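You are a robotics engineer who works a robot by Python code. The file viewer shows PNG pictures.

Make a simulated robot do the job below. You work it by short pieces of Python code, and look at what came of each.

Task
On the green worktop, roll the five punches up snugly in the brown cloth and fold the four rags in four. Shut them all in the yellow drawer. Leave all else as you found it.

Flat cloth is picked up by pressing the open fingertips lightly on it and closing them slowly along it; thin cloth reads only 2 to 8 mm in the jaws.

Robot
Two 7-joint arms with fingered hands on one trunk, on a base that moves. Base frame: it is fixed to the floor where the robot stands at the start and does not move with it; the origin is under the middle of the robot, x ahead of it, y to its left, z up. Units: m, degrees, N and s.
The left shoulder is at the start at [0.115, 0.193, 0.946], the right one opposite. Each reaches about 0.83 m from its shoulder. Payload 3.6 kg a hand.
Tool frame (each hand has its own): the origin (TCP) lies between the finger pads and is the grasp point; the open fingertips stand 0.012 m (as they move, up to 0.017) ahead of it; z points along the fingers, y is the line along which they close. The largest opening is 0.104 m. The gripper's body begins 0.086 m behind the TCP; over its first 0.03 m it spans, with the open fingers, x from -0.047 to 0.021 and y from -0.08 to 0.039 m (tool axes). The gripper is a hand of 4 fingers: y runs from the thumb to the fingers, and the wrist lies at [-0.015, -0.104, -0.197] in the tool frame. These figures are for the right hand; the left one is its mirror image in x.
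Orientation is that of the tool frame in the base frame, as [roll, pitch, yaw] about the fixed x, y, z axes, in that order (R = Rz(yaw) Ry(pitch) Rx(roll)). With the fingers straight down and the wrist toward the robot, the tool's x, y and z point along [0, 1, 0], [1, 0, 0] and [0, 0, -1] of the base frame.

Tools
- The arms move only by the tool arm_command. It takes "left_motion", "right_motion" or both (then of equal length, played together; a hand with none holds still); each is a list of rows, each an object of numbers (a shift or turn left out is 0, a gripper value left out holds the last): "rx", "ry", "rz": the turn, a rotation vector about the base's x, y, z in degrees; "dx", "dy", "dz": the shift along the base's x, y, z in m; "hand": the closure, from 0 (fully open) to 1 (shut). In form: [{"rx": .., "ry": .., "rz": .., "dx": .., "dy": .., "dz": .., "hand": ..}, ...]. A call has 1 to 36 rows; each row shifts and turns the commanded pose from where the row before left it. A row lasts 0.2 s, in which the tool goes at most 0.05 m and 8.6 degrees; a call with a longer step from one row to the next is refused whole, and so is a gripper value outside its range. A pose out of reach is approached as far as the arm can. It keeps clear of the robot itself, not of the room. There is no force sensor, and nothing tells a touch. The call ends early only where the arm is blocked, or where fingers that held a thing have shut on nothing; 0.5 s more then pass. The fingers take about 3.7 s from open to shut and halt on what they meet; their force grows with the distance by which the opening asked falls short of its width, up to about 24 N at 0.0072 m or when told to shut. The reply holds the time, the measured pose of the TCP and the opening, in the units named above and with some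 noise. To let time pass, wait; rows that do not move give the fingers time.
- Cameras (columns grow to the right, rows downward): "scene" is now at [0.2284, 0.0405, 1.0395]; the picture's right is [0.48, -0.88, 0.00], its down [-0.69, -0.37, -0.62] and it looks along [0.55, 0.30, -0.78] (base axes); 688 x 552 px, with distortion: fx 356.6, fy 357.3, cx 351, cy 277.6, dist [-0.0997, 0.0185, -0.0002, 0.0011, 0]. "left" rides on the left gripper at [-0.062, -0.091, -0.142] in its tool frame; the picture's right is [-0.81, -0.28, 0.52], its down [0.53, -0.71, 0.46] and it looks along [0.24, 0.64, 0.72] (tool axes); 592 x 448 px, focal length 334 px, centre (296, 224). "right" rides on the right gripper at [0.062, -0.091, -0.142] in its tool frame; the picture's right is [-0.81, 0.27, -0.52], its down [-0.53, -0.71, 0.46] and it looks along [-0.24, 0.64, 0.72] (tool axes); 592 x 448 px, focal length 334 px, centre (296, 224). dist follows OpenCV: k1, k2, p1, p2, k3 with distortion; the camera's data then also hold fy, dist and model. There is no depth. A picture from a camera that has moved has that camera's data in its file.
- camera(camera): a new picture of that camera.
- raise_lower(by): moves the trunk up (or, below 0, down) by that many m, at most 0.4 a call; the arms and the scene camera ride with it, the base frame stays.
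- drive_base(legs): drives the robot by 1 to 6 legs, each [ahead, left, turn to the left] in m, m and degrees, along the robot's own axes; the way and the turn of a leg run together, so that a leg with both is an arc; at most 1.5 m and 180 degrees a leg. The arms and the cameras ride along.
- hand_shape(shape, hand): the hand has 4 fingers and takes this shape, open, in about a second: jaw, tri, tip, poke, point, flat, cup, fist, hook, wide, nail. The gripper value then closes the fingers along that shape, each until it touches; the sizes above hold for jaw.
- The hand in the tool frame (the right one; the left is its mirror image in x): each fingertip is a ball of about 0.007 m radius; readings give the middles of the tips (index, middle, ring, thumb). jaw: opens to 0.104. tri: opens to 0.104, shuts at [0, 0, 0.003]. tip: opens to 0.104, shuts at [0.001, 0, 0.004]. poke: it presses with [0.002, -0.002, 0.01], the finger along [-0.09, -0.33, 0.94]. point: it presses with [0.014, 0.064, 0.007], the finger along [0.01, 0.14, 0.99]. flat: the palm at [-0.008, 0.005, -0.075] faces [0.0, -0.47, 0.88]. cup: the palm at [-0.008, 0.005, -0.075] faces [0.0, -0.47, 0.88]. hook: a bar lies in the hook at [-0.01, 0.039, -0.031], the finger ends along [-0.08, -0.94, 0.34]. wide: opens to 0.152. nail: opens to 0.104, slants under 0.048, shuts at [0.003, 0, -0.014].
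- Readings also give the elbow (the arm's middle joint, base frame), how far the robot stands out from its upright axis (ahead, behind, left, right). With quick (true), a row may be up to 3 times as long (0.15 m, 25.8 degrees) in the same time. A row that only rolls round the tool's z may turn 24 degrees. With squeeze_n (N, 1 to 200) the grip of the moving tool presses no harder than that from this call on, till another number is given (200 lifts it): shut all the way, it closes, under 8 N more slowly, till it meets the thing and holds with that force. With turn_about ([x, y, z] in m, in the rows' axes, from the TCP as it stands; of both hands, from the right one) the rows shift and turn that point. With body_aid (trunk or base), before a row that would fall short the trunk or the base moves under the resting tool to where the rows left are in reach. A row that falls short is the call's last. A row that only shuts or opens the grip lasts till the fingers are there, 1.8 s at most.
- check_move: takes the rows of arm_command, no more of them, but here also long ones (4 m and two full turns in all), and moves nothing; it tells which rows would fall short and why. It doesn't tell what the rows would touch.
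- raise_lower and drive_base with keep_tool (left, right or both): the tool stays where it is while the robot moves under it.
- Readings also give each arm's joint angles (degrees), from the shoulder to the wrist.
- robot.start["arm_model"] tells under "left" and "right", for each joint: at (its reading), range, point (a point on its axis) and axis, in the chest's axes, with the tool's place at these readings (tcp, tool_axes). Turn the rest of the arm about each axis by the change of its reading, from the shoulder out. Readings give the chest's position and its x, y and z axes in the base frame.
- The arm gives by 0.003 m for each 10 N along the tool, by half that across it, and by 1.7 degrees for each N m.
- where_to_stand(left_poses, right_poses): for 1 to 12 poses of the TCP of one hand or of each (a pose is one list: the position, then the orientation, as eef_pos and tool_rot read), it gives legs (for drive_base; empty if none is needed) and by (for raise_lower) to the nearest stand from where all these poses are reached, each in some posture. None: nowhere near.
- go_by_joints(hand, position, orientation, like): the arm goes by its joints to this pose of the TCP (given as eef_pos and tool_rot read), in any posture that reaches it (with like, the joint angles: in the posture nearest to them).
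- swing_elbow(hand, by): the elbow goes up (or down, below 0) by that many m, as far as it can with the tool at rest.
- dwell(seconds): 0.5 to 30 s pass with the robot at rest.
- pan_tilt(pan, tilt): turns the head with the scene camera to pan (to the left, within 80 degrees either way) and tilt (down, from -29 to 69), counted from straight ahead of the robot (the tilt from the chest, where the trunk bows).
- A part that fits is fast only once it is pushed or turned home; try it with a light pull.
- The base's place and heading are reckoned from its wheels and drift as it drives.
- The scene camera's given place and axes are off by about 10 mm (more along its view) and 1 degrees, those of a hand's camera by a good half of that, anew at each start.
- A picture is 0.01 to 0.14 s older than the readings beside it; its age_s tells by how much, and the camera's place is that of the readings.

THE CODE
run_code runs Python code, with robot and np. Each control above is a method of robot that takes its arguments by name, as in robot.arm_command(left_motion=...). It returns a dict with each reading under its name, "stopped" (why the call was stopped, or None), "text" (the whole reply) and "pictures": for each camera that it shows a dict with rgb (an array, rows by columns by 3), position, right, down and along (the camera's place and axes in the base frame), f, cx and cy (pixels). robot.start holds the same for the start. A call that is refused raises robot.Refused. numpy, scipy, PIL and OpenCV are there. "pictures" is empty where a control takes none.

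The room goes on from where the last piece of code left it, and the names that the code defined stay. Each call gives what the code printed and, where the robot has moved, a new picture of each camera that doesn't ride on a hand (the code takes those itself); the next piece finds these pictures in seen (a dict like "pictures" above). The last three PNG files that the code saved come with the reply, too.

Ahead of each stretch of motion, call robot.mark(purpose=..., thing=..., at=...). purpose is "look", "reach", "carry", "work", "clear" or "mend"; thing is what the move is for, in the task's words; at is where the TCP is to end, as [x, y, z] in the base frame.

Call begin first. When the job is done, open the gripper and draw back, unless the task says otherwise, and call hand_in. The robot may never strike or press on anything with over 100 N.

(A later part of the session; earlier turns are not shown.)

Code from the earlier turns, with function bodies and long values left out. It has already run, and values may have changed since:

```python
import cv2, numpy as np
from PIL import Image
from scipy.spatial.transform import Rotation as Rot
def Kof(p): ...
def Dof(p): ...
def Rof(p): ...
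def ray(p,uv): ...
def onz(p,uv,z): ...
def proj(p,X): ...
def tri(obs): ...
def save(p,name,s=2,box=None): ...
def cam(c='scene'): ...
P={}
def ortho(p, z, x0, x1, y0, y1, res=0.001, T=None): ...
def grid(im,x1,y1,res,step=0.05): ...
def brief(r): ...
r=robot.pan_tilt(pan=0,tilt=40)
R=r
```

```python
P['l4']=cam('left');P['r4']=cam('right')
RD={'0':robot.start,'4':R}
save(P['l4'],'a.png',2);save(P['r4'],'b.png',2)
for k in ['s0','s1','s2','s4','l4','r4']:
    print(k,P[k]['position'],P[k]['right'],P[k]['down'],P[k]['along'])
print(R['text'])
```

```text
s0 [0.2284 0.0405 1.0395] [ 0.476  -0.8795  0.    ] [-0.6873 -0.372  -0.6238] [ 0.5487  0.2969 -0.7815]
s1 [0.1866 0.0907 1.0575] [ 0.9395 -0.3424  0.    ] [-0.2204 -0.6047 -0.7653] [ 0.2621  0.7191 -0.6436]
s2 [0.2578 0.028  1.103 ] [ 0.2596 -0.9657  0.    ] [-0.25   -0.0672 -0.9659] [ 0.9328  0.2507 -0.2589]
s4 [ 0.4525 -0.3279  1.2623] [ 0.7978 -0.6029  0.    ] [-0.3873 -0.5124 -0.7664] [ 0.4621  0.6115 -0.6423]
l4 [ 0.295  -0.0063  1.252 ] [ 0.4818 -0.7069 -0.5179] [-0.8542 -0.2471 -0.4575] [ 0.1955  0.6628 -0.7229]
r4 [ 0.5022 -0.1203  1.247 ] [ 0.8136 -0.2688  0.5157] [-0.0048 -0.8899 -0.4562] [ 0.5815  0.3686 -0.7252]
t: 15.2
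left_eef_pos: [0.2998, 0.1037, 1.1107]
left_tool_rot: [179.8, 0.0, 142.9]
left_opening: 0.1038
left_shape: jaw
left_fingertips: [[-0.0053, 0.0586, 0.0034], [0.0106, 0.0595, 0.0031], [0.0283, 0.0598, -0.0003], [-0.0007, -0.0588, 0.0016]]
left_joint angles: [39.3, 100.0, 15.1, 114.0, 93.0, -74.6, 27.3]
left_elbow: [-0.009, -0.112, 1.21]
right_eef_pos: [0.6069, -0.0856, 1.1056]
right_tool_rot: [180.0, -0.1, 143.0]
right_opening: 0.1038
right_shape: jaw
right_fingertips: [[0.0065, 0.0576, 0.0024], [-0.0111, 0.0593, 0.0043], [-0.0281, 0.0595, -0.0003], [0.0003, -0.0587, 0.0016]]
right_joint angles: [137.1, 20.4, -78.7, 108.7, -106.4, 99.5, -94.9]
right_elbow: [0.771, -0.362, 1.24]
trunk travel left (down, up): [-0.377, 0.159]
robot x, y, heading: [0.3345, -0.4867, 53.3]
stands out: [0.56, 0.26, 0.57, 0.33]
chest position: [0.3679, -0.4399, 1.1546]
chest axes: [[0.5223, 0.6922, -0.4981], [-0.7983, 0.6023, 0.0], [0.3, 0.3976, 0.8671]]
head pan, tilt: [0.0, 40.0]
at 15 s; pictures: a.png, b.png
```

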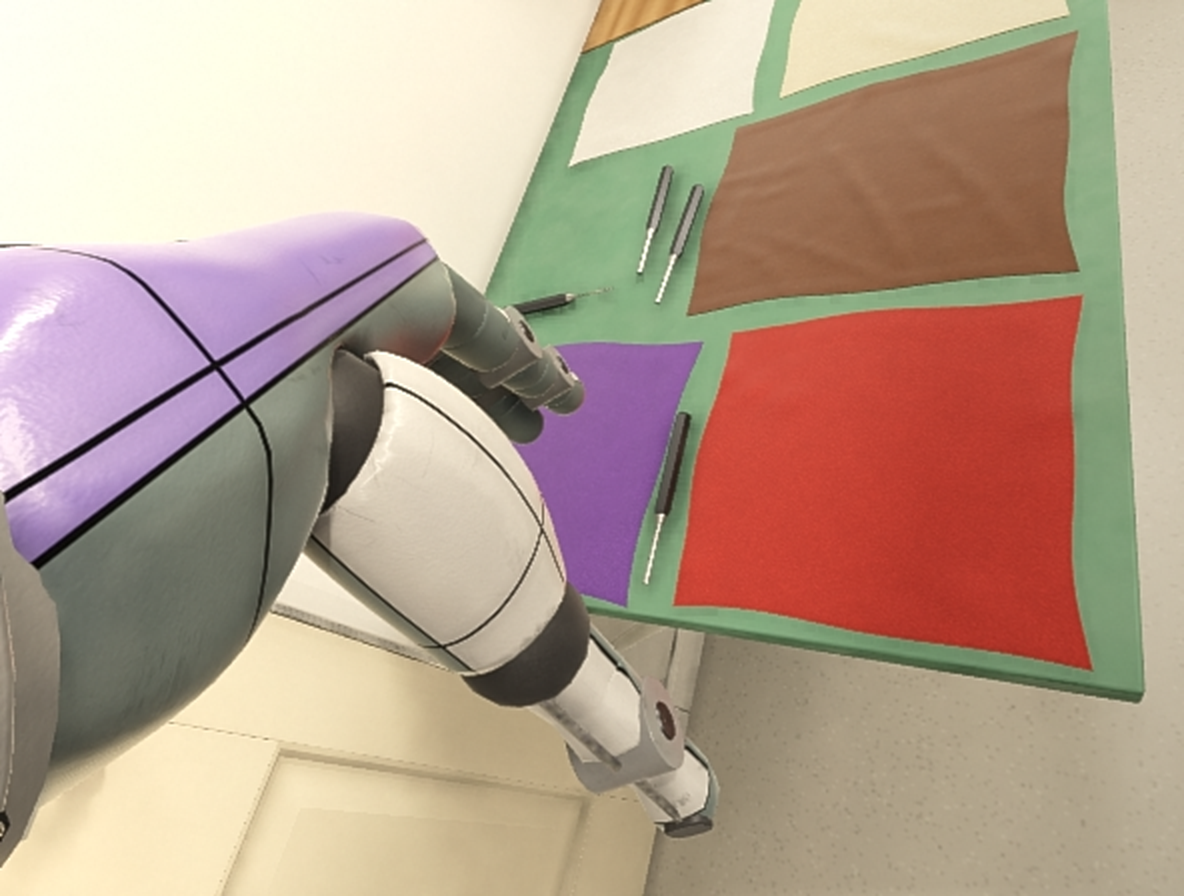

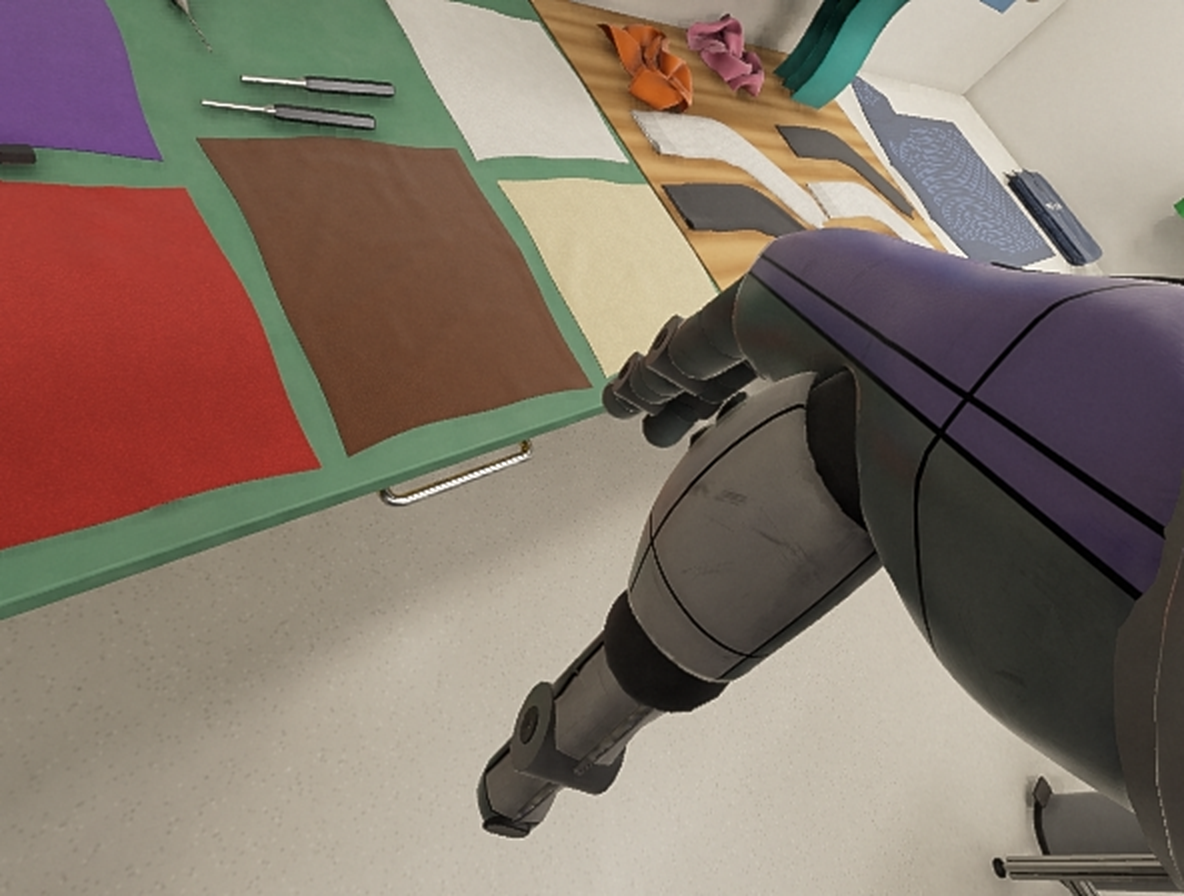

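```python
from scipy.optimize import least_squares
OBS={
's0':(2,dict(rFL=(963,726),rFR=(952,321),rBL=(300,590),rBR=(526,266),pFL=(207,582),pFR=(483,265),pBR=(168,227),bFL=(949,299),bFR=(943,141),bBL=(468,237),bBR=(592,106),cFL=(937,130),cBL=(652,98),wFL=(617,97))),
's1':(1.5,dict(rBL=(620,552),rBR=(847,394),pFL=(564,512),pFR=(811,379),pBL=(400,326),pBR=(613,265),bBL=(806,353),bBR=(922,288),wFL=(945,286),wBL=(761,215),cBL=(975,294))),
's2':(1.5,dict(rFR=(559,679),rBR=(238,671),pFR=(201,674),bFL=(555,660),bFR=(540,523),bBL=(193,646),bBR=(303,519),cFL=(534,514),cBL=(345,508),wFL=(320,511),wBL=(141,505))),
's4':(2,dict(rFL=(295,864),rFR=(558,650),rBL=(147,680),rBR=(388,535),pFL=(121,661),pFR=(368,529),pBL=(54,539),pBR=(268,448),bFL=(575,633),bFR=(741,503),bBL=(383,505),bBR=(552,417),cFL=(752,489),cFR=(858,407),cBR=(695,360),wFL=(571,412),wBL=(454,362))),
'l4':(2,dict(rFL=(1092,669),rFR=(1082,296),rBL=(674,605),rBR=(731,333),pFL=(627,606),pFR=(702,342),bFL=(1079,271),bFR=(1077,31),bBL=(688,315),bBR=(736,128),cFL=(1069,16),cBL=(780,97),wFL=(753,112),wBL=(569,166))),
'r4':(2,dict(rFR=(320,468),rBR=(186,188),pFR=(163,160),bFL=(347,456),bFR=(592,387),bBL=(198,139),bBR=(456,149),cBL=(498,181),cBR=(647,183),wFL=(477,160),wFR=(628,163))),
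'l0':(1,dict(pFR=(360,227),rBR=(378,201),bBL=(322,226),pBR=(167,404),cBL=(243,107),wFL=(231,124))),
'r0':(1,dict(rFR=(223,166),bFL=(225,150),bFR=(250,21),cFL=(248,10)))}
STAND={'s0':0,'s1':0,'s2':0,'l0':0,'r0':0,'s4':1,'l4':1,'r4':1}
def Rtool(rpy): return Rot.from_euler('xyz',rpy,degrees=True).as_matrix()
def tips(r,h):
    return np.array(r[h+'_eef_pos'])+np.array(r[h+'_fingertips'])@Rtool(r[h+'_tool_rot']).T
TIPO=[('s0',tips(RD['0'],'right')[3],(1091/2,412/2)),('s0',tips(RD['0'],'left')[3],(148/2,168/2)),('s0',tips(RD['0'],'left')[0],(372/2,81/2)),
      ('s1',tips(RD['0'],'left')[3],(661/1.5,253/1.5)),('s1',tips(RD['0'],'left')[0],(812/1.5,241/1.5)),('s2',tips(RD['0'],'left')[0],(121/1.5,561/1.5)),
      ('s4',tips(RD['4'],'right')[3],(618/2,497/2)),('s4',tips(RD['4'],'right')[1],(667/2,358/2)),('s4',tips(RD['4'],'right')[2],(703/2,351/2)),
      ('l0',tips(RD['0'],'left')[0],(282,197)),('r0',tips(RD['0'],'right')[0],(311,199)),('l0',tips(RD['0'],'left')[3],(342,402)),('r0',tips(RD['0'],'right')[3],(253,402))]
def corr(p,e):
    q=dict(p);Rm=Rof(p);q['position']=np.array(p['position'])+Rm@e[:3]
    R2=Rm@Rot.from_rotvec(e[3:6]).as_matrix()
    q['right'],q['down'],q['along']=R2[:,0],R2[:,1],R2[:,2]
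    return q
def bundle(ref,verbose=True,extra=None):
    names=sorted({n for k in OBS for n in OBS[k][1]})
    stands=sorted(set(STAND.values())-{ref})
    X0=[]
    for n in names:
        k=[k for k in OBS if n in OBS[k][1]][-1]
        X0.append(onz(P[k],np.array(OBS[k][1][n])/OBS[k][0],0.81)[0][:2])
    x0=np.r_[np.zeros(18),0.81,np.zeros(3*len(stands)),np.ravel(X0)]
    ci={'s':0,'l':6,'r':12}
    def res(x,show=False):
        out=[];z=x[18];pts=x[19+3*len(stands):].reshape(-1,2)
        for k,(s,d) in OBS.items():
            q=corr(P[k],x[ci[k[0]]:ci[k[0]]+6])
            X=np.array([[*pts[names.index(n)],z] for n in d])
            if STAND[k]!=ref:
                i=19+3*stands.index(STAND[k]);o=x[i:i+3]
                X=X@Rot.from_rotvec([0,0,o[2]]).as_matrix().T+[o[0],o[1],0]
            e=proj(q,X)-np.array(list(d.values()))/s
            if show: print(k,np.round(np.sqrt((e**2).mean()),2),np.round(np.abs(e).max(),2))
            out+=list(e.ravel()/0.6)
        for k,X,uv in TIPO:
            e=proj(corr(P[k],x[ci[k[0]]:ci[k[0]]+6]),X)[0]-uv
            if show: print('tip',k,np.round(e,1))
            out+=list(e/2.0)
        out+=list(x[0:3]/0.01)+list(x[3:6]/0.017)+list(x[6:9]/0.006)+list(x[9:12]/0.01)+list(x[12:15]/0.006)+list(x[15:18]/0.01)
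        out+=list(x[19:19+3*len(stands)]/0.03)
        if extra: out+=extra(x)
        return np.array(out)
    s=least_squares(res,x0,loss='soft_l1',x_scale=0.01);x=s.x
    if verbose: res(x,True)
    sd=np.sqrt(np.diag(np.linalg.inv(s.jac.T@s.jac)))
    print('z',x[18],sd[18]);
    for c in 'slr': print(c,x[ci[c]:ci[c]+3],np.degrees(x[ci[c]+3:ci[c]+6]),sd[ci[c]:ci[c]+3])
    print('odo',x[19:19+3*len(stands)])
    return {c:x[ci[c]:ci[c]+6] for c in 'slr'},x[18],dict(zip(names,x[19+3*len(stands):].reshape(-1,2)))
E,ZT,PT=bundle(1)
for n in PT: print(n,PT[n])
q=corr(P['s4'],E['s'])
print(onz(q,np.array([(303,886),(875,408),(18,531),(560,303)])/2,ZT))
```

```text
s0 0.39 0.84
s1 0.61 1.55
s2 0.3 0.6
s4 0.68 2.47
l4 0.38 0.78
r4 1.05 4.54
l0 0.31 0.5
r0 0.31 0.49
tip s0 [-0.6 -2.2]
tip s0 [0.8 0.9]
tip s0 [-1.   1.3]
tip s1 [2.3 1.2]
tip s1 [-0.5  1.3]
tip s2 [-0.2  1.6]
tip s4 [-1.1 -1.9]
tip s4 [-0.5  0.5]
tip s4 [-0.9 -0.2]
tip l0 [0.4 1.9]
tip r0 [-1.   2.2]
tip l0 [-0.  -8.9]
tip r0 [ 0.8 -5.1]
z 0.800548825405986 0.000995459959916412
s [ 0.0081 -0.0025  0.026 ] [ 0.2694 -0.1158 -1.0846] [0.0007 0.0007 0.0005]
l [-0.0037  0.0054  0.0016] [-0.1623  0.0579 -0.1268] [0.0008 0.0009 0.0009]
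r [0.0034 0.002  0.0009] [-0.438  -0.0601  0.1036] [0.0009 0.0012 0.0018]
odo [-0.0024 -0.0021  0.0064]
bBL [0.5629 0.3847]
bBR [0.8015 0.4536]
bFL [0.6428 0.0936]
bFR [0.883  0.1645]
cBL [0.844  0.4197]
cBR [1.0611 0.4819]
cFL [0.905  0.1768]
cFR [1.1471 0.243 ]
pBL [0.2408 0.5373]
pBR [0.481  0.5975]
pFL [0.2973 0.2924]
pFR [0.5384 0.3526]
rBL [0.3148 0.2555]
rBR [0.5519 0.3275]
rFL [0.3859 0.0136]
rFR [0.6226 0.0861]
wBL [0.76   0.6882]
wFL [0.8271 0.4462]
wFR [1.0572 0.5156]
[[ 0.3864 -0.0051  0.8005]
 [ 1.1643  0.2283  0.8005]
 [ 0.2034  0.5862  0.8005]
 [ 1.0002  0.8126  0.8005]]
at 15 s; pictures: none, as the robot has not moved
```

```python
def C(p,c): return corr(p,E[c])
TO=np.array([0.3864,-0.0051]);TA=np.arctan2(0.2283+0.0051,1.1643-0.3864);print(np.degrees(TA))
def W(u,v,z=None):
    c,s=np.cos(TA),np.sin(TA);xy=[TO[0]+c*u-s*v,TO[1]+s*u+c*v]
    return np.array(xy if z is None else xy+[z])
def UV(X):
    X=np.array(X,float);c,s=np.cos(TA),np.sin(TA);d=X[...,:2]-TO
    o=np.stack([c*d[...,0]+s*d[...,1],-s*d[...,0]+c*d[...,1]],-1)
    return o if X.shape[-1]==2 else np.concatenate([o,X[...,2:]],-1)
def plan(p,z,u0=-0.05,u1=0.9,v0=-0.1,v1=0.67,res=0.0008,step=0.05,g=True):
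    # picture: right=+u, up=+v
    im=ortho(p,z,v0,v1,-u1,-u0,res,T=(TO,TA+np.pi/2)).copy()
    if not g: return im
    h,w=im.shape[:2];ov=im.copy()
    us=np.arange(np.ceil(u0/step-1e-6),u1/step)*step;vs=np.arange(np.ceil(v0/step-1e-6),v1/step)*step
    for u in us: c=int(round((u-u0)/res));cv2.line(ov,(c,0),(c,h),(0,255,255),1)
    for v in vs: r=int(round((v1-v)/res));cv2.line(ov,(0,r),(w,r),(0,255,255),1)
    im=cv2.addWeighted(ov,.25,im,.75,0)
    for u in us: c=int(round((u-u0)/res));cv2.putText(im,'%.2f'%u,(c+2,12),0,0.4,(255,255,0),1)
    for v in vs: r=int(round((v1-v)/res));cv2.putText(im,'%.2f'%v,(2,r-2),0,0.4,(255,255,0),1)
    return im
for n in PT: print(n,UV(PT[n]))
Image.fromarray(plan(C(P['l4'],'l'),ZT+0.006)).save('a.png')
Image.fromarray(plan(C(P['r4'],'r'),ZT+0.006)).save('b.png')
Image.fromarray(plan(C(P['s4'],'s'),ZT+0.006)).save('c.png')
print('robot',UV(R['robot x, y, heading'][:2]))
# drawer handle
for a,b in (((636,672),(396,499)),((727,587),(526,454))):
    X,e=tri([(C(P['s4'],'s'),np.array(a)/2),(C(P['r4'],'r'),np.array(b)/2)]);print(UV(X),e)
AM=robot.start['arm_model']
def fk(h,q,full=False):
    m=AM[h];Rm=np.eye(3);t=np.zeros(3);pts=[];axs=[]
    for i in range(7):
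        a=np.array(m['axis'][i],float);a/=np.linalg.norm(a);p=np.array(m['point'][i])
        pts.append(Rm@p+t);axs.append(Rm@a)
        Ri=Rot.from_rotvec(a*np.radians(q[i]-m['at'][i])).as_matrix()
        t=t+Rm@(p-Ri@p);Rm=Rm@Ri
    T=np.array(m['tool_axes']).T
    o=(Rm@np.array(m['tcp'])+t,Rm@T)
    return o+(np.array(pts),np.array(axs)) if full else o
for h in ('left','right'):
    p,Rm=fk(h,R[h+'_joint angles']);A=np.array(R['chest axes']).T
    print(A@p+R['chest position'],R[h+'_eef_pos'],Rot.from_matrix(A@Rm).as_euler('xyz',degrees=True))
```

```text
16.70127139856655
bBL [0.281  0.3226]
bBR [0.5294 0.3201]
bFL [0.2739 0.0208]
bFR [0.5244 0.0197]
cBL [0.5604 0.2754]
cBR [0.7862 0.2726]
cFL [0.549  0.0252]
cFR [0.7999 0.019 ]
pBL [0.0164 0.5614]
pBR [0.2638 0.55  ]
pFL [0.0001 0.3106]
pFR [0.2484 0.2989]
rBL [0.0063 0.2702]
rBR [0.2541 0.271 ]
rFL [0.0049 0.0181]
rFR [0.2524 0.0194]
wBL [0.5571 0.5567]
wFL [0.5518 0.3057]
wFR [0.7921 0.306 ]
robot [-0.1881 -0.4464]
[0.3357 0.0077 0.7048] [array([ 0.9, -0.6]), array([-1.3,  0.1])]
[0.4795 0.0024 0.7168] [array([-0.3,  0.2]), array([ 0.5, -0. ])]
[0.2997 0.1038 1.1107] [0.2998, 0.1037, 1.1107] [179.8446   0.0362 142.9813]
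[ 0.6068 -0.0856  1.1057] [0.6069, -0.0856, 1.1056] [179.9931  -0.0899 143.0042]
at 15 s; pictures: a.png, b.png, c.png
```

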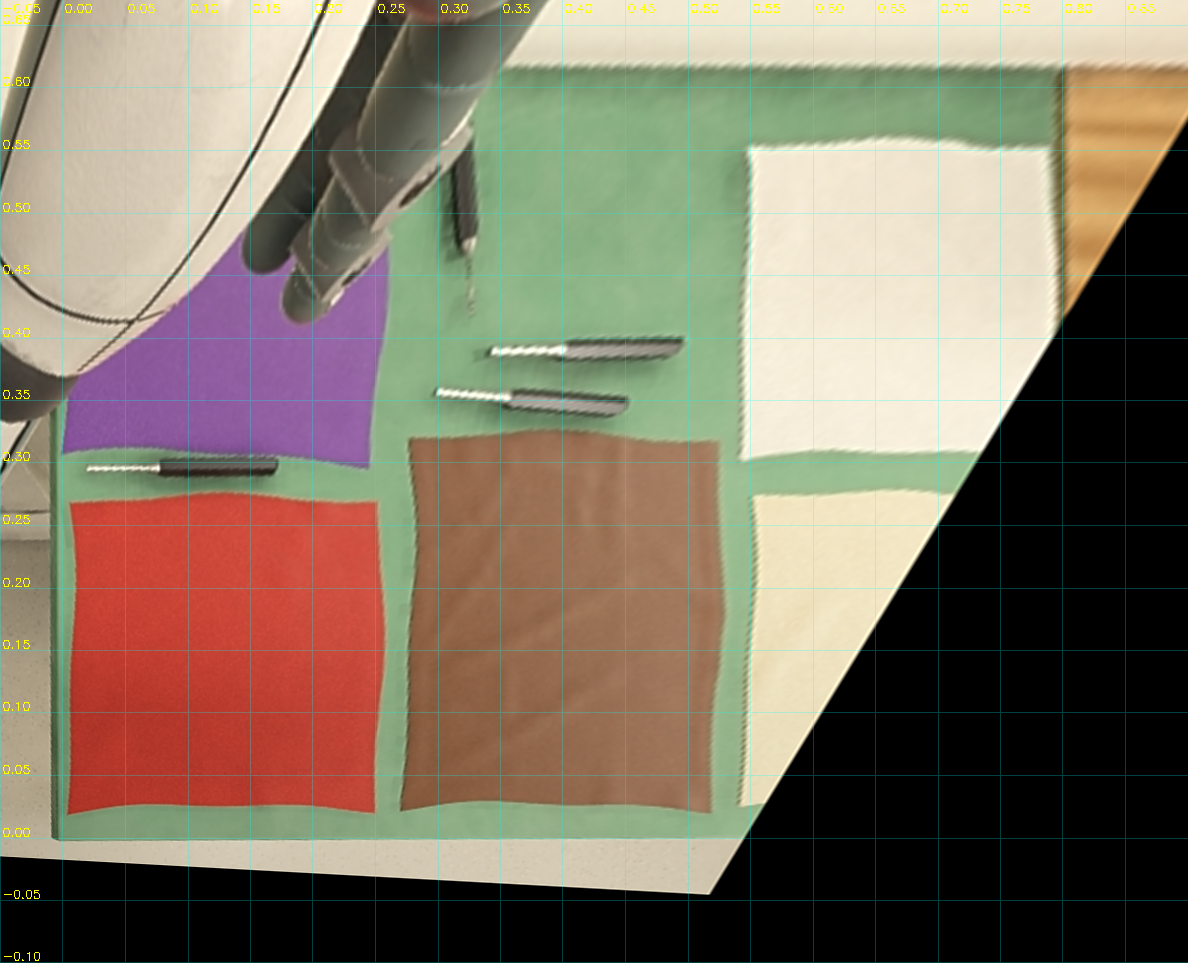

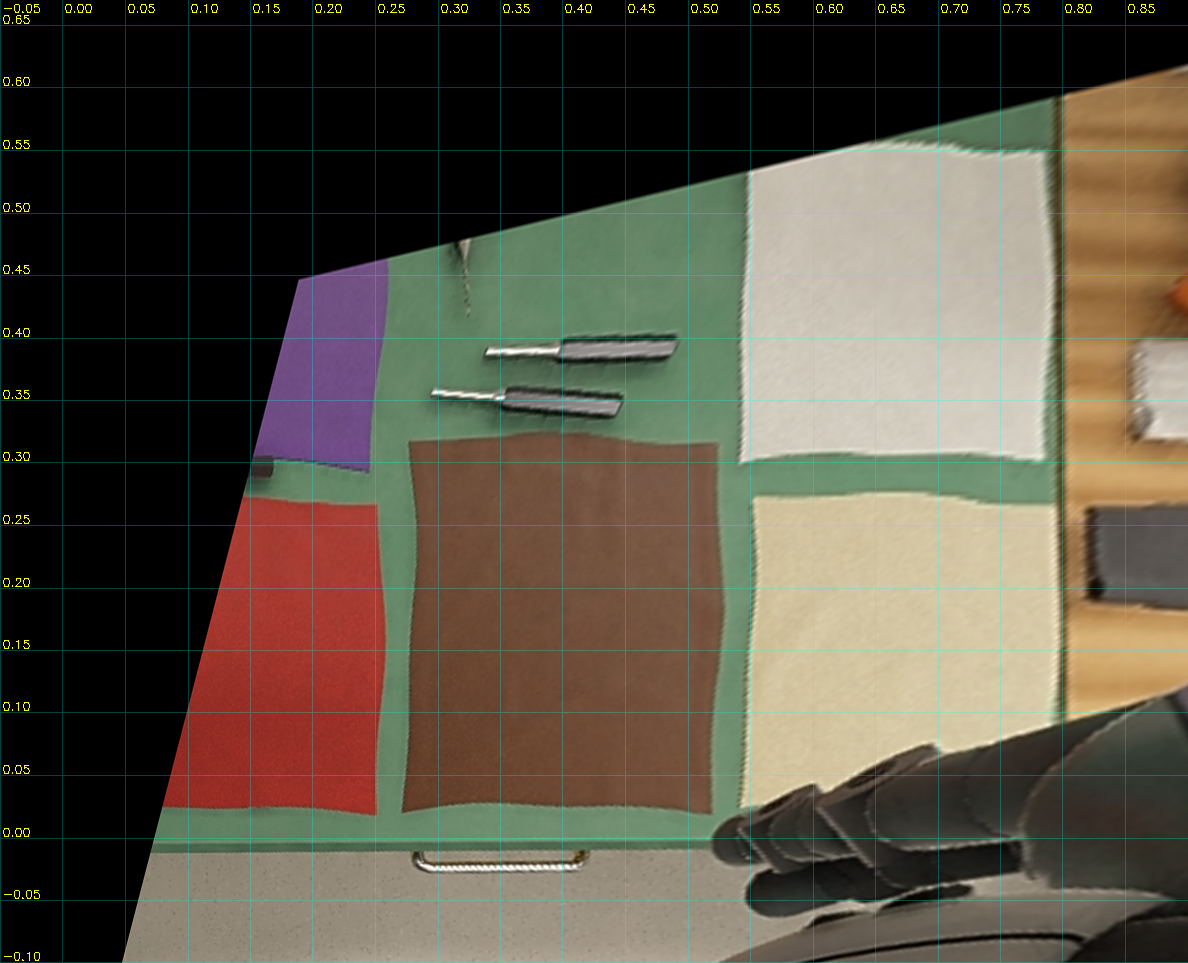

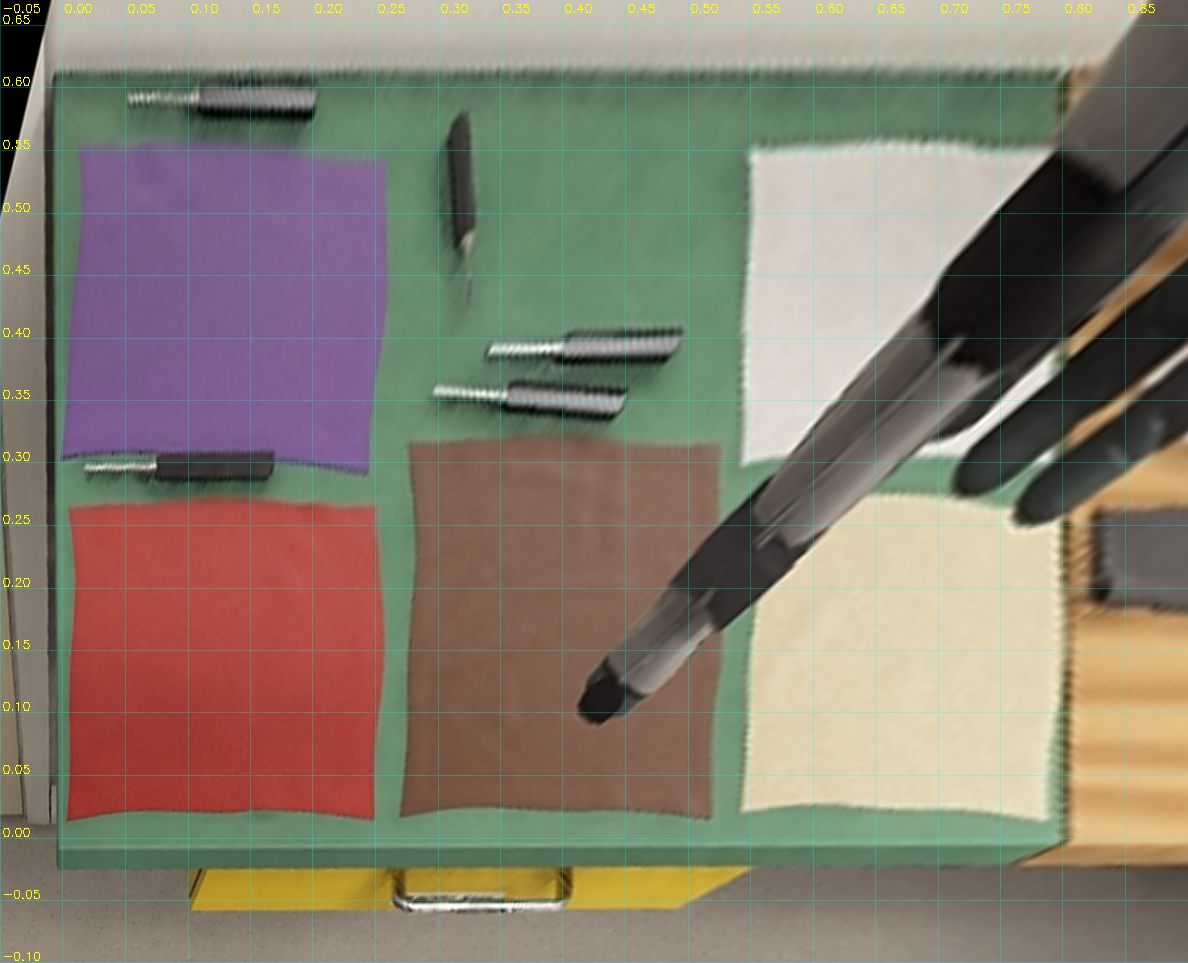

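```python
def Rz(a): return Rot.from_euler('z',a,degrees=True).as_matrix()
def ori(yaw=0,pitch=0,roll=0):
    """tool rotation in the base frame. yaw: turn of the tool's y from +v (CCW); pitch>0: fingers point ahead (along tool y); roll>0: fingers point to the hand's right"""
    R0=np.array([[-1,0,0],[0,1,0],[0,0,-1.]]).T   # in table axes (u,v,z): x=-u,y=+v,z=down
    return Rz(np.degrees(TA)+yaw)@Rot.from_euler('x',pitch,degrees=True).as_matrix()@Rot.from_euler('y',-roll,degrees=True).as_matrix()@R0
def rpy(Rm): return [float(a) for a in Rot.from_matrix(Rm).as_euler('xyz',degrees=True)]
def pose(u,v,z,yaw=0,pitch=0,roll=0): return [float(a) for a in W(u,v,z)]+rpy(ori(yaw,pitch,roll))
print(pose(0,0,0), ori(0,30)[:,2], ori(0,0,30)[:,2])
def afterlegs(xyh,legs):
    x,y,h=xyh
    for a,l,t in legs:
        th=np.radians(t)
        d=np.array([a,l]) if abs(th)<1e-6 else np.array([a*np.sin(th)+l*(np.cos(th)-1),a*(1-np.cos(th))+l*np.sin(th)])/th
        d=Rz(h)[:2,:2]@d;x+=d[0];y+=d[1];h+=t
    return x,y,h
def wts(L=None,Rr=None):
    kw={}
    if L: kw['left_poses']=L
    if Rr: kw['right_poses']=Rr
    r=robot.where_to_stand(**kw);print(r['text'])
    if r.get('legs') is not None:
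        x,y,h=afterlegs(R['robot x, y, heading'],r['legs']);print('->',UV([x,y]),h-np.degrees(TA)-90,r.get('by'))
wts([pose(0.155,0.59,0.81,0,30),pose(0.125,0.297,0.81),pose(0.41,0.09,0.81,-30)],[pose(0.32,0.52,0.81,90),pose(0.41,0.09,0.81)])
wts([pose(0.30,0.03,0.81),pose(0.30,0.2,0.85)],[pose(0.5,0.03,0.81),pose(0.5,0.2,0.85)])
def ik(h,chest,A,p,Rm,q0,w=None,qref=None):
    lo,hi=np.array(AM[h]['range']).T
    pl=A.T@(np.array(p)-chest);Rl=A.T@Rm
    qref=np.array(q0 if qref is None else qref,float)
    def f(q):
        pp,RR=fk(h,q);return np.r_[(pp-pl)*1000,Rot.from_matrix(RR@Rl.T).as_rotvec()*200,(q-qref)*0.003]
    s=least_squares(f,np.clip(q0,lo+2.1,hi-2.1),bounds=(lo+2,hi-2));q=s.x
    pp,RR,pts,axs=fk(h,q,True)
    return q,np.linalg.norm(f(q)[:6]),pts@A.T+chest
def chestat(u,v,hd=0,lvl=None):
    # lvl: chest height
    lvl=1.1546 if lvl is None else lvl
    f=(lvl-0.9593)/(1.1546-0.9593);xa=0.1+f*(0.0574-0.1);bow=40.77+f*(29.87-40.77)
    Hd=Rz(np.degrees(TA)+90+hd)
    return np.r_[W(u,v),0]+Hd@[xa,0,lvl],Hd@Rot.from_euler('y',bow,degrees=True).as_matrix()
for st in [(0.33,-0.22),(0.33,-0.25),(0.36,-0.33)]:
    c,A=chestat(*st);print(st)
    for h,ps in (('left',[(0.155,0.59,0.81,0,30),(0.155,0.59,0.81,0,15),(0.125,0.297,0.81,0,0),(0.41,0.09,0.81,0,0),(0.30,0.03,0.81,0,0)]),('right',[(0.32,0.52,0.81,90,0),(0.32,0.52,0.81,90,0,20),(0.445,0.39,0.81,0,0),(0.41,0.09,0.81,0,0),(0.5,0.03,0.81,0,0)])):
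        for p in ps:
            q,e,pts=ik(h,c,A,W(*p[:3]),ori(*p[3:]),R[h+'_joint angles'])
            print('  ',h,p,np.round(q),round(e,1),np.round(UV(pts[3]),2))
```

```text
[0.3864, -0.0051, 0.0, -180.0, 0.0, -163.29872860143345] [-0.1437  0.4789 -0.866 ] [ 0.4789  0.1437 -0.866 ]
legs: None
by: None
legs: [[0.375, 0.15, 0.0]]
by: 0.0
-> [ 0.0235 -0.1024] -53.40127139856655 0.0
(0.33, -0.22)
   left (0.155, 0.59, 0.81, 0, 30) [ 82.   6. -21.  37.   1. -21.  21.] 0.0 [0.11 0.12 0.97]
   left (0.155, 0.59, 0.81, 0, 15) [ 99.   3. -35.  11.  27. -26.   8.] 4.4 [0.14 0.16 1.06]
   left (0.125, 0.297, 0.81, 0, 0) [-45. 130.  43. 117.  35. -48.  96.] 0.0 [-0.09  0.07  1.18]
   left (0.41, 0.09, 0.81, 0, 0) [  38.   -2.  -66.  127.  -30. -113.   51.] 0.0 [ 0.17 -0.09  0.84]
   left (0.3, 0.03, 0.81, 0, 0) [-20. -21. -44. 142. -56. -68.   9.] 29.8 [ 0.27 -0.35  0.94]
   right (0.32, 0.52, 0.81, 90, 0) [ 112.   -1. -145.   18. -162.  -52. -105.] 78.8 [0.5  0.16 1.08]
   right (0.32, 0.52, 0.81, 90, 0, 20) [ 114.   -1. -145.   24. -162.  -40. -118.] 36.2 [0.5  0.16 1.09]
   right (0.445, 0.39, 0.81, 0, 0) [ 108.   36.  -98.   93. -137.   60. -107.] 0.0 [0.68 0.12 1.09]
   right (0.41, 0.09, 0.81, 0, 0) [ 135.    4. -144.  142. -142.   79.  -27.] 32.7 [0.53 0.16 1.21]
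   right (0.5, 0.03, 0.81, 0, 0) [ -22.   25.    4.  142. -162.   42. -165.] 94.1 [ 0.65 -0.35  0.95]
(0.33, -0.25)
   left (0.155, 0.59, 0.81, 0, 30) [ 96.   4. -50.  11.   6.  -7.  43.] 12.2 [0.14 0.12 1.03]
   left (0.155, 0.59, 0.81, 0, 15) [101.   4. -63.  11.  47. -21.  17.] 29.8 [0.14 0.12 1.05]
   left (0.125, 0.297, 0.81, 0, 0) [ 58.  40. -33. 110.  27. -79.  38.] 0.0 [-0.05 -0.04  0.94]
   left (0.41, 0.09, 0.81, 0, 0) [  45.   -0.  -65.  124.  -22. -113.   55.] 0.0 [ 0.16 -0.08  0.85]
   left (0.3, 0.03, 0.81, 0, 0) [ -9. -21. -40. 142. -49. -77.   5.] 21.0 [ 0.27 -0.34  0.91]
   right (0.32, 0.52, 0.81, 90, 0) [ 112.   -1. -145.   17. -162.  -49. -106.] 95.8 [0.5  0.13 1.08]
   right (0.32, 0.52, 0.81, 90, 0, 20) [ 111.   -2. -145.   18. -162.  -40. -118.] 52.1 [0.49 0.13 1.07]
   right (0.445, 0.39, 0.81, 0, 0) [ 108.   32.  -98.   84. -134.   57. -112.] 0.0 [0.67 0.1  1.08]
   right (0.41, 0.09, 0.81, 0, 0) [ 136.   12. -144.  142. -147.   77.  -33.] 16.0 [0.57 0.13 1.21]
   right (0.5, 0.03, 0.81, 0, 0) [ 128.   51. -145.  142. -158.   64.  -67.] 76.3 [0.76 0.03 1.15]
(0.36, -0.33)
   left (0.155, 0.59, 0.81, 0, 30) [ 98.   6. -59.  11.  -5.  -6.  65.] 86.3 [0.16 0.04 1.04]
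   left (0.155, 0.59, 0.81, 0, 15) [101.   7. -66.  11.  44. -14.  23.] 100.2 [0.16 0.04 1.05]
   left (0.125, 0.297, 0.81, 0, 0) [ 69.  35. -34.  88.  32. -71.  28.] 0.0 [ 0.   -0.07  0.95]
   left (0.41, 0.09, 0.81, 0, 0) [  61.    9.  -63.  118.   -1. -107.   63.] 0.0 [ 0.14 -0.08  0.88]
   left (0.3, 0.03, 0.81, 0, 0) [  45.   27.  -54.  141.   -3. -107.   57.] 0.0 [ 0.05 -0.16  0.87]
   right (0.32, 0.52, 0.81, 90, 0) [ 111.   -5. -145.   14. -162.  -39. -106.] 151.0 [0.51 0.05 1.07]
   right (0.32, 0.52, 0.81, 90, 0, 20) [ 110.   -7. -145.   14. -162.  -31. -118.] 111.1 [0.5  0.04 1.07]
   right (0.445, 0.39, 0.81, 0, 0) [ 108.   15.  -95.   52. -123.   49. -129.] 0.0 [0.61 0.05 1.08]
   right (0.41, 0.09, 0.81, 0, 0) [ 106.   35. -106.  130. -151.   88.  -76.] 0.0 [0.71 0.01 1.07]
   right (0.5, 0.03, 0.81, 0, 0) [ 134.   37. -145.  142. -157.   71.  -54.] 18.9 [0.73 0.   1.19]
at 15 s; pictures: scene
```

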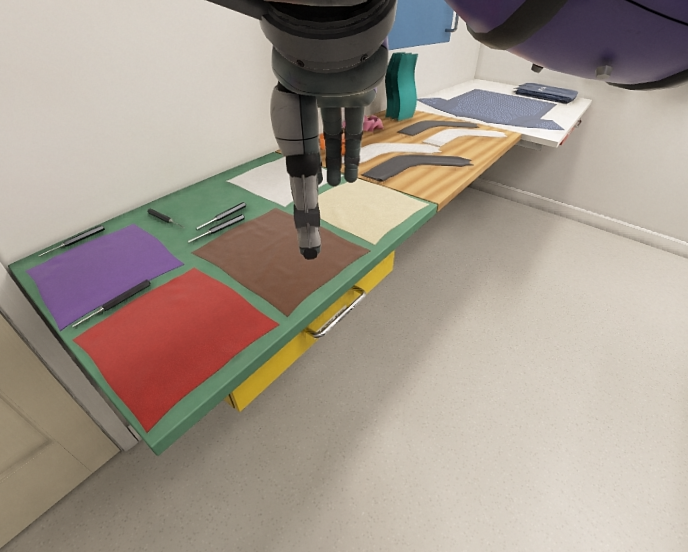

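```python
robot.mark(purpose='look',thing='room between the robot and the green worktop',at=[float(a) for a in R['right_eef_pos']])
R=robot.pan_tilt(pan=0,tilt=69); P['s5']=cam(); save(P['s5'],'a.png',2)
q=C(P['s5'],'s');print(q['position'],q['along'],R['head pan, tilt'])
import itertools
ql=np.array(R['left_joint angles'])
pl,Rl=fk('left',ql)
for s in itertools.product([1,-1],repeat=4):
    qq=ql*np.array([1,1,s[0],1,s[1],s[2],s[3]]);pr,Rr=fk('right',qq)
    if np.linalg.norm(pr*[1,-1,1]-pl)<0.02: print(s,pr,pl)
print(robot.check_move(right_motion=[{'dx':0.1,'dy':-0.1,'dz':-0.2}]))
```

```text
[ 0.4449 -0.3514  1.1985] [ 0.2196  0.294  -0.9302] [0.0, 68.7]
(1, 1, 1, 1) [ 0.3625 -0.3819  0.1575] [0.3626 0.3819 0.1576]
{'stopped': None, 'text': 'every row is in reach\nright fingertips at the last pose, as now bent (base frame): [[0.737, -0.136, 0.903], [0.752, -0.145, 0.902], [0.765, -0.155, 0.906], [0.672, -0.233, 0.904]]', 'every row is in reach': '', 'right fingertips at the last pose, as now bent (base frame)': [[0.737, -0.136, 0.903], [0.752, -0.145, 0.902], [0.765, -0.155, 0.906], [0.672, -0.233, 0.904]], 'pictures': {}}
at 17 s; pictures: scene, a.png
```

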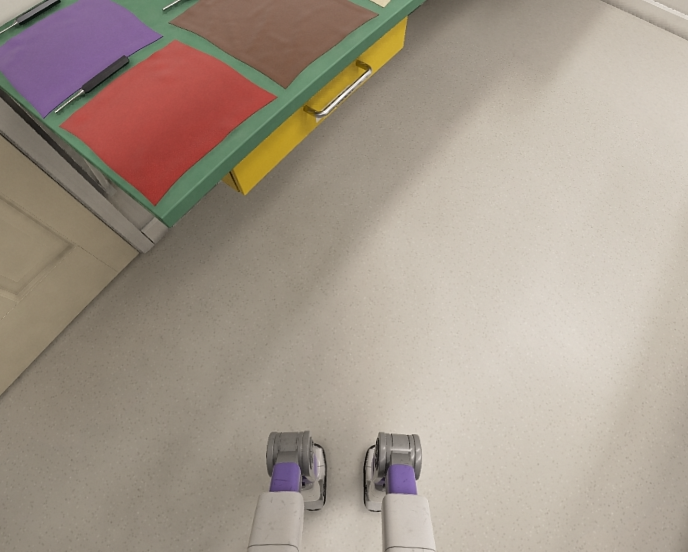

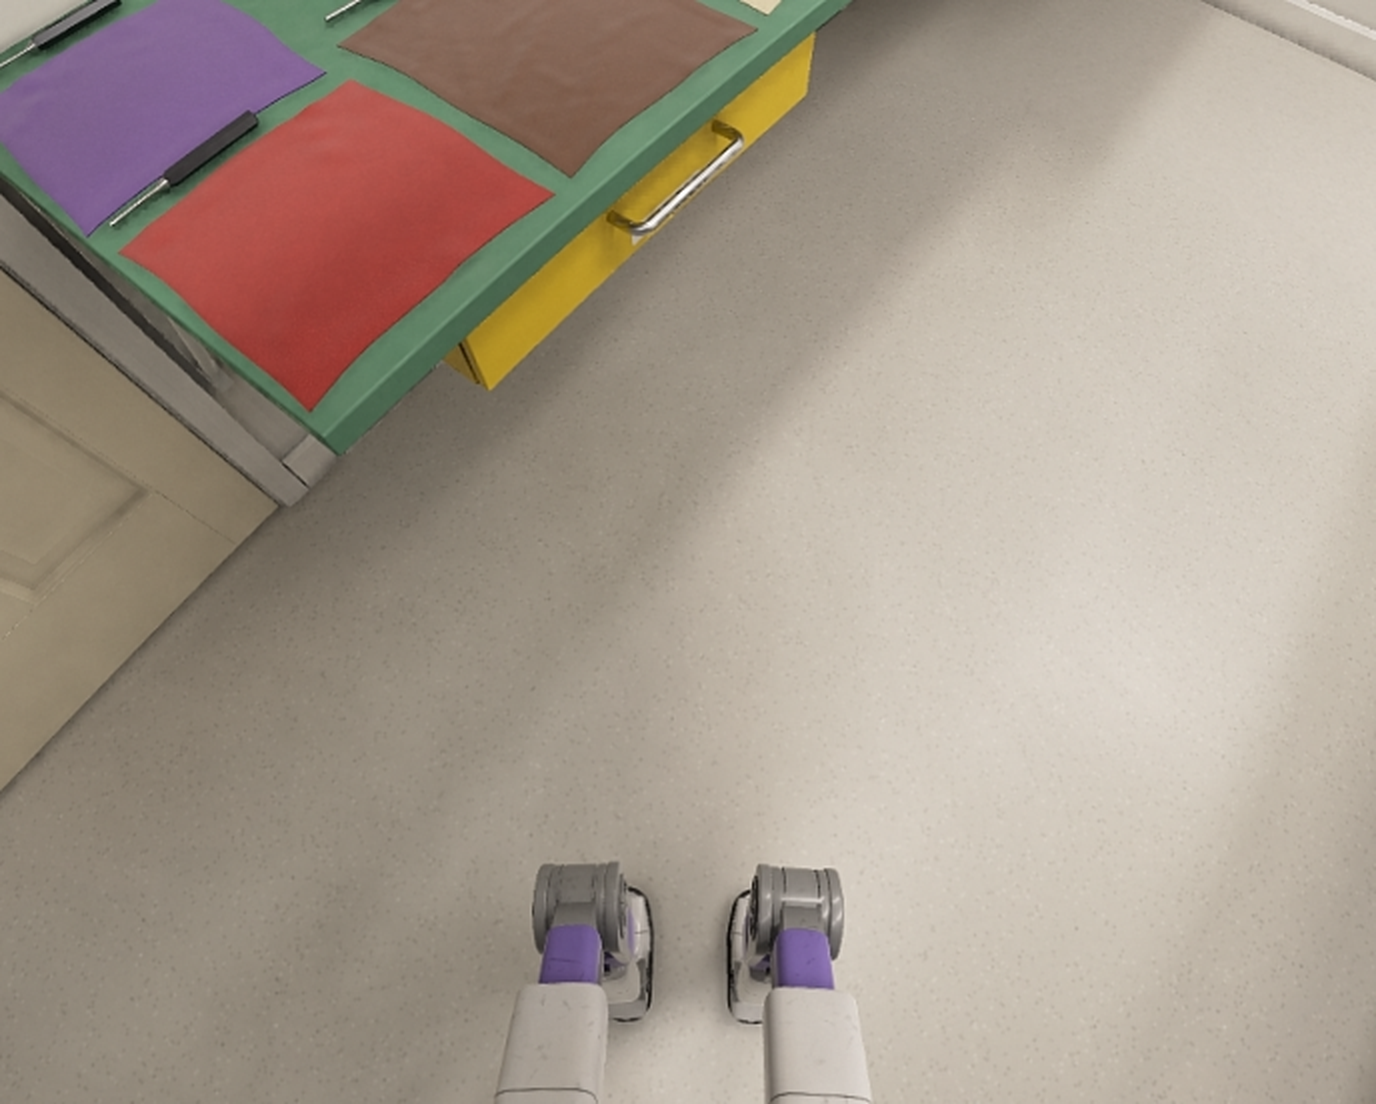

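```python
QREF=np.array([50,50,-25,100,35,-70,35.])
def ikb(h,c,A,p,Rm,q0=None):
    lo,hi=np.array(AM[h]['range']).T;mid=(lo+hi)/2;half=(hi-lo)/2
    pl=A.T@(np.array(p)-c);Rl=A.T@Rm
    def f(q):
        pp,RR=fk(h,q);return np.r_[(pp-pl)*1000,Rot.from_matrix(RR@Rl.T).as_rotvec()*200,((q-mid)/half)**3*0.5,(q-QREF)*0.001]
    s=least_squares(f,QREF if q0 is None else q0,bounds=(lo+2,hi-2));q=s.x
    pp,RR,pts,axs=fk(h,q,True)
    return q,np.linalg.norm(f(q)[:6]),pts@A.T+c
for lvl in (1.1546,1.25):
    c,A=chestat(0,0,0,lvl);print('chest',lvl)
    for lat in (0.0,0.11):
        for a in (0.32,0.37,0.42,0.5,0.6,0.7,0.74,0.78):
            q,e,pts=ikb('right',c,A,W(lat,a,0.81),ori())
            print('  ',lat,a,np.round(q),round(e,1),np.round(UV(pts[3]),2))
for st in [(0.33,-0.17)]:
    c,A=chestat(*st);print(st)
    for h,ps in (('left',[(0.155,0.59,0.81,0,25),(0.155,0.57,0.81,0,0),(0.125,0.297,0.81,0,0),(0.42,0.23,0.81,0,0),(0.32,0.50,0.81,-87,0)]),('right',[(0.32,0.52,0.81,93,0),(0.32,0.5,0.81,93,0),(0.32,0.51,0.81,93,0,10),(0.445,0.39,0.81,0,0),(0.42,0.23,0.81,0,0)])):
        for p in ps:
            q,e,pts=ikb(h,c,A,W(*p[:3]),ori(*p[3:]))
            print('  ',h,p,np.round(q),round(e,1),np.round(UV(pts[3]),2))
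for a,b in (((635,230),(396,499)),((738,141),(526,454))):
    X,e=tri([(C(P['s5'],'s'),np.array(a)/2),(C(P['r4'],'r'),np.array(b)/2)]);print(UV(X),e)
for a,b in (((488,390),(480,822)),((806,95),(787,541))):
    X,e=tri([(C(P['s5'],'s'),np.array(a)/2),(C(P['s4'],'s'),np.array(b)/2)]);print(UV(X),e)
```

```text
chest 1.1546
   0.0 0.32 [ 104.   17. -113.  139.   29. -106.  124.] 0.0 [0.26 0.37 1.05]
   0.0 0.37 [ 100.   23. -105.  133.   27. -101.  110.] 0.0 [0.29 0.35 1.04]
   0.0 0.42 [ 98.  26. -97. 125.  28. -95. 100.] 0.0 [0.3  0.35 1.03]
   0.0 0.5 [ 95.  25. -88. 110.  29. -87.  86.] 0.0 [0.3  0.34 1.02]
   0.0 0.6 [ 93.  19. -78.  87.  30. -76.  69.] 0.0 [0.26 0.35 1.01]
   0.0 0.7 [ 97.   5. -72.  51.  35. -62.  51.] 0.0 [0.19 0.37 1.03]
   0.0 0.74 [104. -12. -67.  11.  43. -46.  32.] 1.0 [0.1  0.37 1.07]
   0.0 0.78 [103. -11. -60.  11.  35. -41.  31.] 30.0 [0.11 0.37 1.07]
   0.11 0.32 [ 134.   17. -145.  142.   32.  -77.  142.] 38.3 [0.27 0.37 1.2 ]
   0.11 0.37 [ 119.   41. -126.  142.   24.  -83.  116.] 5.9 [0.38 0.32 1.12]
   0.11 0.42 [ 81.  49. -80. 135.  22. -88.  82.] 0.0 [0.41 0.26 1.01]
   0.11 0.5 [ 85.  44. -76. 119.  28. -80.  74.] 0.0 [0.39 0.28 1.01]
   0.11 0.6 [ 88.  35. -70.  95.  33. -72.  60.] 0.0 [0.35 0.31 1.01]
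   0.11 0.7 [ 92.  20. -63.  63.  36. -62.  42.] 0.0 [0.27 0.35 1.02]
   0.11 0.74 [ 97.  11. -63.  42.  40. -55.  32.] 0.0 [0.23 0.37 1.04]
   0.11 0.78 [104.  -1. -65.  11.  51. -41.  18.] 13.3 [0.16 0.38 1.07]
chest 1.25
   0.0 0.32 [ 15.   8. -46. 124. -27. -84.  43.] 0.0 [0.22 0.02 0.93]
   0.0 0.37 [ 26.  10. -47. 117. -19. -86.  46.] 0.0 [0.23 0.08 0.93]
   0.0 0.42 [ 41.  15. -53. 110.  -8. -86.  55.] 0.0 [0.25 0.16 0.95]
   0.0 0.5 [ 63.  19. -68.  95.   9. -78.  67.] 0.0 [0.27 0.25 1.01]
   0.0 0.6 [ 75.  11. -70.  68.  19. -64.  61.] 0.0 [0.23 0.3  1.05]
   0.0 0.7 [ 88. -12. -61.  11.  29. -36.  38.] 10.5 [0.1  0.33 1.12]
   0.0 0.74 [ 89. -10. -69.  11.  34. -32.  39.] 39.9 [0.11 0.33 1.12]
   0.0 0.78 [ 89.  -9. -72.  11.  36. -28.  41.] 70.5 [0.11 0.33 1.12]
   0.11 0.32 [  8.  24. -31. 133. -13. -77.  39.] 0.0 [ 0.3  -0.01  0.96]
   0.11 0.37 [ 21.  27. -35. 127.  -6. -79.  44.] 0.0 [0.32 0.06 0.96]
   0.11 0.42 [ 40.  36. -51. 119.   4. -78.  58.] 0.0 [0.36 0.14 0.99]
   0.11 0.5 [ 56.  34. -58. 103.  13. -71.  59.] 0.0 [0.35 0.21 1.02]
   0.11 0.6 [ 68.  25. -59.  78.  21. -61.  50.] 0.0 [0.3  0.27 1.04]
   0.11 0.7 [ 84.   7. -63.  32.  36. -42.  32.] 0.0 [0.2  0.33 1.1 ]
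   0.11 0.74 [ 90.  -1. -72.  11.  51. -30.  23.] 22.4 [0.16 0.34 1.12]
   0.11 0.78 [ 91.  -1. -78.  11.  54. -26.  26.] 53.6 [0.16 0.34 1.12]
(0.33, -0.17)
   left (0.155, 0.59, 0.81, 0, 25) [ 79.  23. -49.  62.   8. -37.  45.] 0.0 [0.04 0.14 0.97]
   left (0.155, 0.57, 0.81, 0, 0) [ 95.  18. -57.  45.  41. -54.  25.] 0.0 [0.06 0.19 1.03]
   left (0.125, 0.297, 0.81, 0, 0) [ 70.  62. -61. 127.  29. -72.  65.] 0.0 [-0.13  0.02  1.02]
   left (0.42, 0.23, 0.81, 0, 0) [ 104.    7. -104.  115.   35.  -97.  111.] 0.0 [0.13 0.2  1.05]
   left (0.32, 0.5, 0.81, -87, 0) [104.  -3. -56.  11.  90. -70. -84.] 15.0 [0.18 0.21 1.07]
   right (0.32, 0.52, 0.81, 93, 0) [105.  -4. -67.  11. 101. -67. -88.] 37.2 [0.47 0.21 1.08]
   right (0.32, 0.5, 0.81, 93, 0) [105.  -4. -66.  11. 100. -70. -88.] 24.1 [0.47 0.21 1.08]
   right (0.32, 0.51, 0.81, 93, 0, 10) [104.  -4. -64.  11.  98. -65. -93.] 8.2 [0.47 0.21 1.07]
   right (0.445, 0.39, 0.81, 0, 0) [ 86.  40. -72. 106.  31. -75.  65.] 0.0 [0.7  0.12 1.01]
   right (0.42, 0.23, 0.81, 0, 0) [ 83.  45. -85. 137.  20. -93.  87.] 0.0 [0.72 0.1  1.  ]
[0.3303 0.0062 0.7135] [array([ 1.8, -0.8]), array([-2.1, -0.2])]
[0.4802 0.003  0.7149] [array([-0.1,  0.1]), array([0.2, 0. ])]
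[0.1427 0.0392 0.6452] [array([ 0.5, -0. ]), array([-0.5,  0. ])]
[0.6558 0.0281 0.659 ] [array([ 0.5, -0. ]), array([-0.5, -0. ])]
at 17 s; pictures: none, as the robot has not moved
```

```python
def legto(u,v,hd=0):
    x,y,h=R['robot x, y, heading'];th=np.radians((np.degrees(TA)+90+hd-h+180)%360-180)
    d=Rz(-h)[:2,:2]@(W(u,v)-[x,y])
    if abs(th)>1e-4:
        M=np.array([[np.sin(th),np.cos(th)-1],[1-np.cos(th),np.sin(th)]])/th;d=np.linalg.solve(M,d)
    return [float(d[0]),float(d[1]),float(np.degrees(th))]
def mark(purpose,thing,uvz): robot.mark(purpose=purpose,thing=thing,at=[float(a) for a in W(*uvz)])
def ypr(Rm):
    M=Rz(-np.degrees(TA))@Rm@np.diag([-1,1,-1.]).T
    a=Rot.from_matrix(M).as_euler('ZXY',degrees=True);return np.array([a[0],a[1],-a[2]])
def st(r=None):
    r=r or R
    if r.get('stopped'): print('STOPPED:',r['stopped'])
    for h in ('left','right'):
        print(h,'uvz',UV(r[h+'_eef_pos']),'ypr',np.round(ypr(Rtool(r[h+'_tool_rot'])),1),'open',r[h+'_opening'],r[h+'_shape'],'q',np.round(r[h+'_joint angles']),'elb',np.round(UV(r[h+'_elbow']),2))
    x,y,hh=r['robot x, y, heading'];print('t',r['t'],'base',UV([x,y]),round(hh-90-np.degrees(TA),1),'chest',UV(r['chest position']))
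mark('reach','the punches on the green worktop',(0.42,0.35,1.1))
lg=legto(0.35,-0.12);print(lg)
R=robot.drive_base(legs=[lg]);st()
R=robot.raise_lower(by=0.09);st();print(R['chest axes'],R['stands out'])
R=robot.pan_tilt(pan=0,tilt=55)
P['s6']=cam();P['l6']=cam('left');P['r6']=cam('right');RD['6']=R
save(P['s6'],'a.png',2);save(P['l6'],'b.png',2);save(P['r6'],'c.png',2)
```

```text
[0.5531626157302019, -0.3464913565068394, 53.401271398566564]
left uvz [-0.0369  0.3214  1.1109] ypr [-0.2  0.2 -0. ] open 0.1038 jaw q [ 40. 100.  15. 114.  93. -75.  27.] elb [-0.15 -0.04  1.21]
right uvz [0.3228 0.355  1.1055] ypr [-0.1  0.  -0.1] open 0.1038 jaw q [ 137.   20.  -79.  109. -106.  100.  -95.] elb [0.62 0.23 1.24]
t 20.5 base [ 0.3422 -0.131 ] -0.1 chest [ 0.3443 -0.072   1.1546]
left uvz [-0.0373  0.3219  1.1995] ypr [-0.1 -0.1 -0. ] open 0.1038 jaw q [ 22. 108.  15. 110.  97. -65.  26.] elb [-0.14 -0.05  1.34]
right uvz [0.3227 0.3558 1.1932] ypr [-0.1 -0.2 -0. ] open 0.1038 jaw q [ 127.   20.  -81.  104. -108.   96.  -98.] elb [0.62 0.21 1.33]
t 22.2 base [ 0.3424 -0.1308] -0.1 chest [ 0.3443 -0.0972  1.2474]
[[-0.2668, 0.8953, -0.3566], [-0.9584, -0.2856, 0.0], [-0.1019, 0.3418, 0.9342]] [0.56, 0.26, 0.56, 0.33]
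at 23 s; pictures: scene, a.png, b.png, c.png
```

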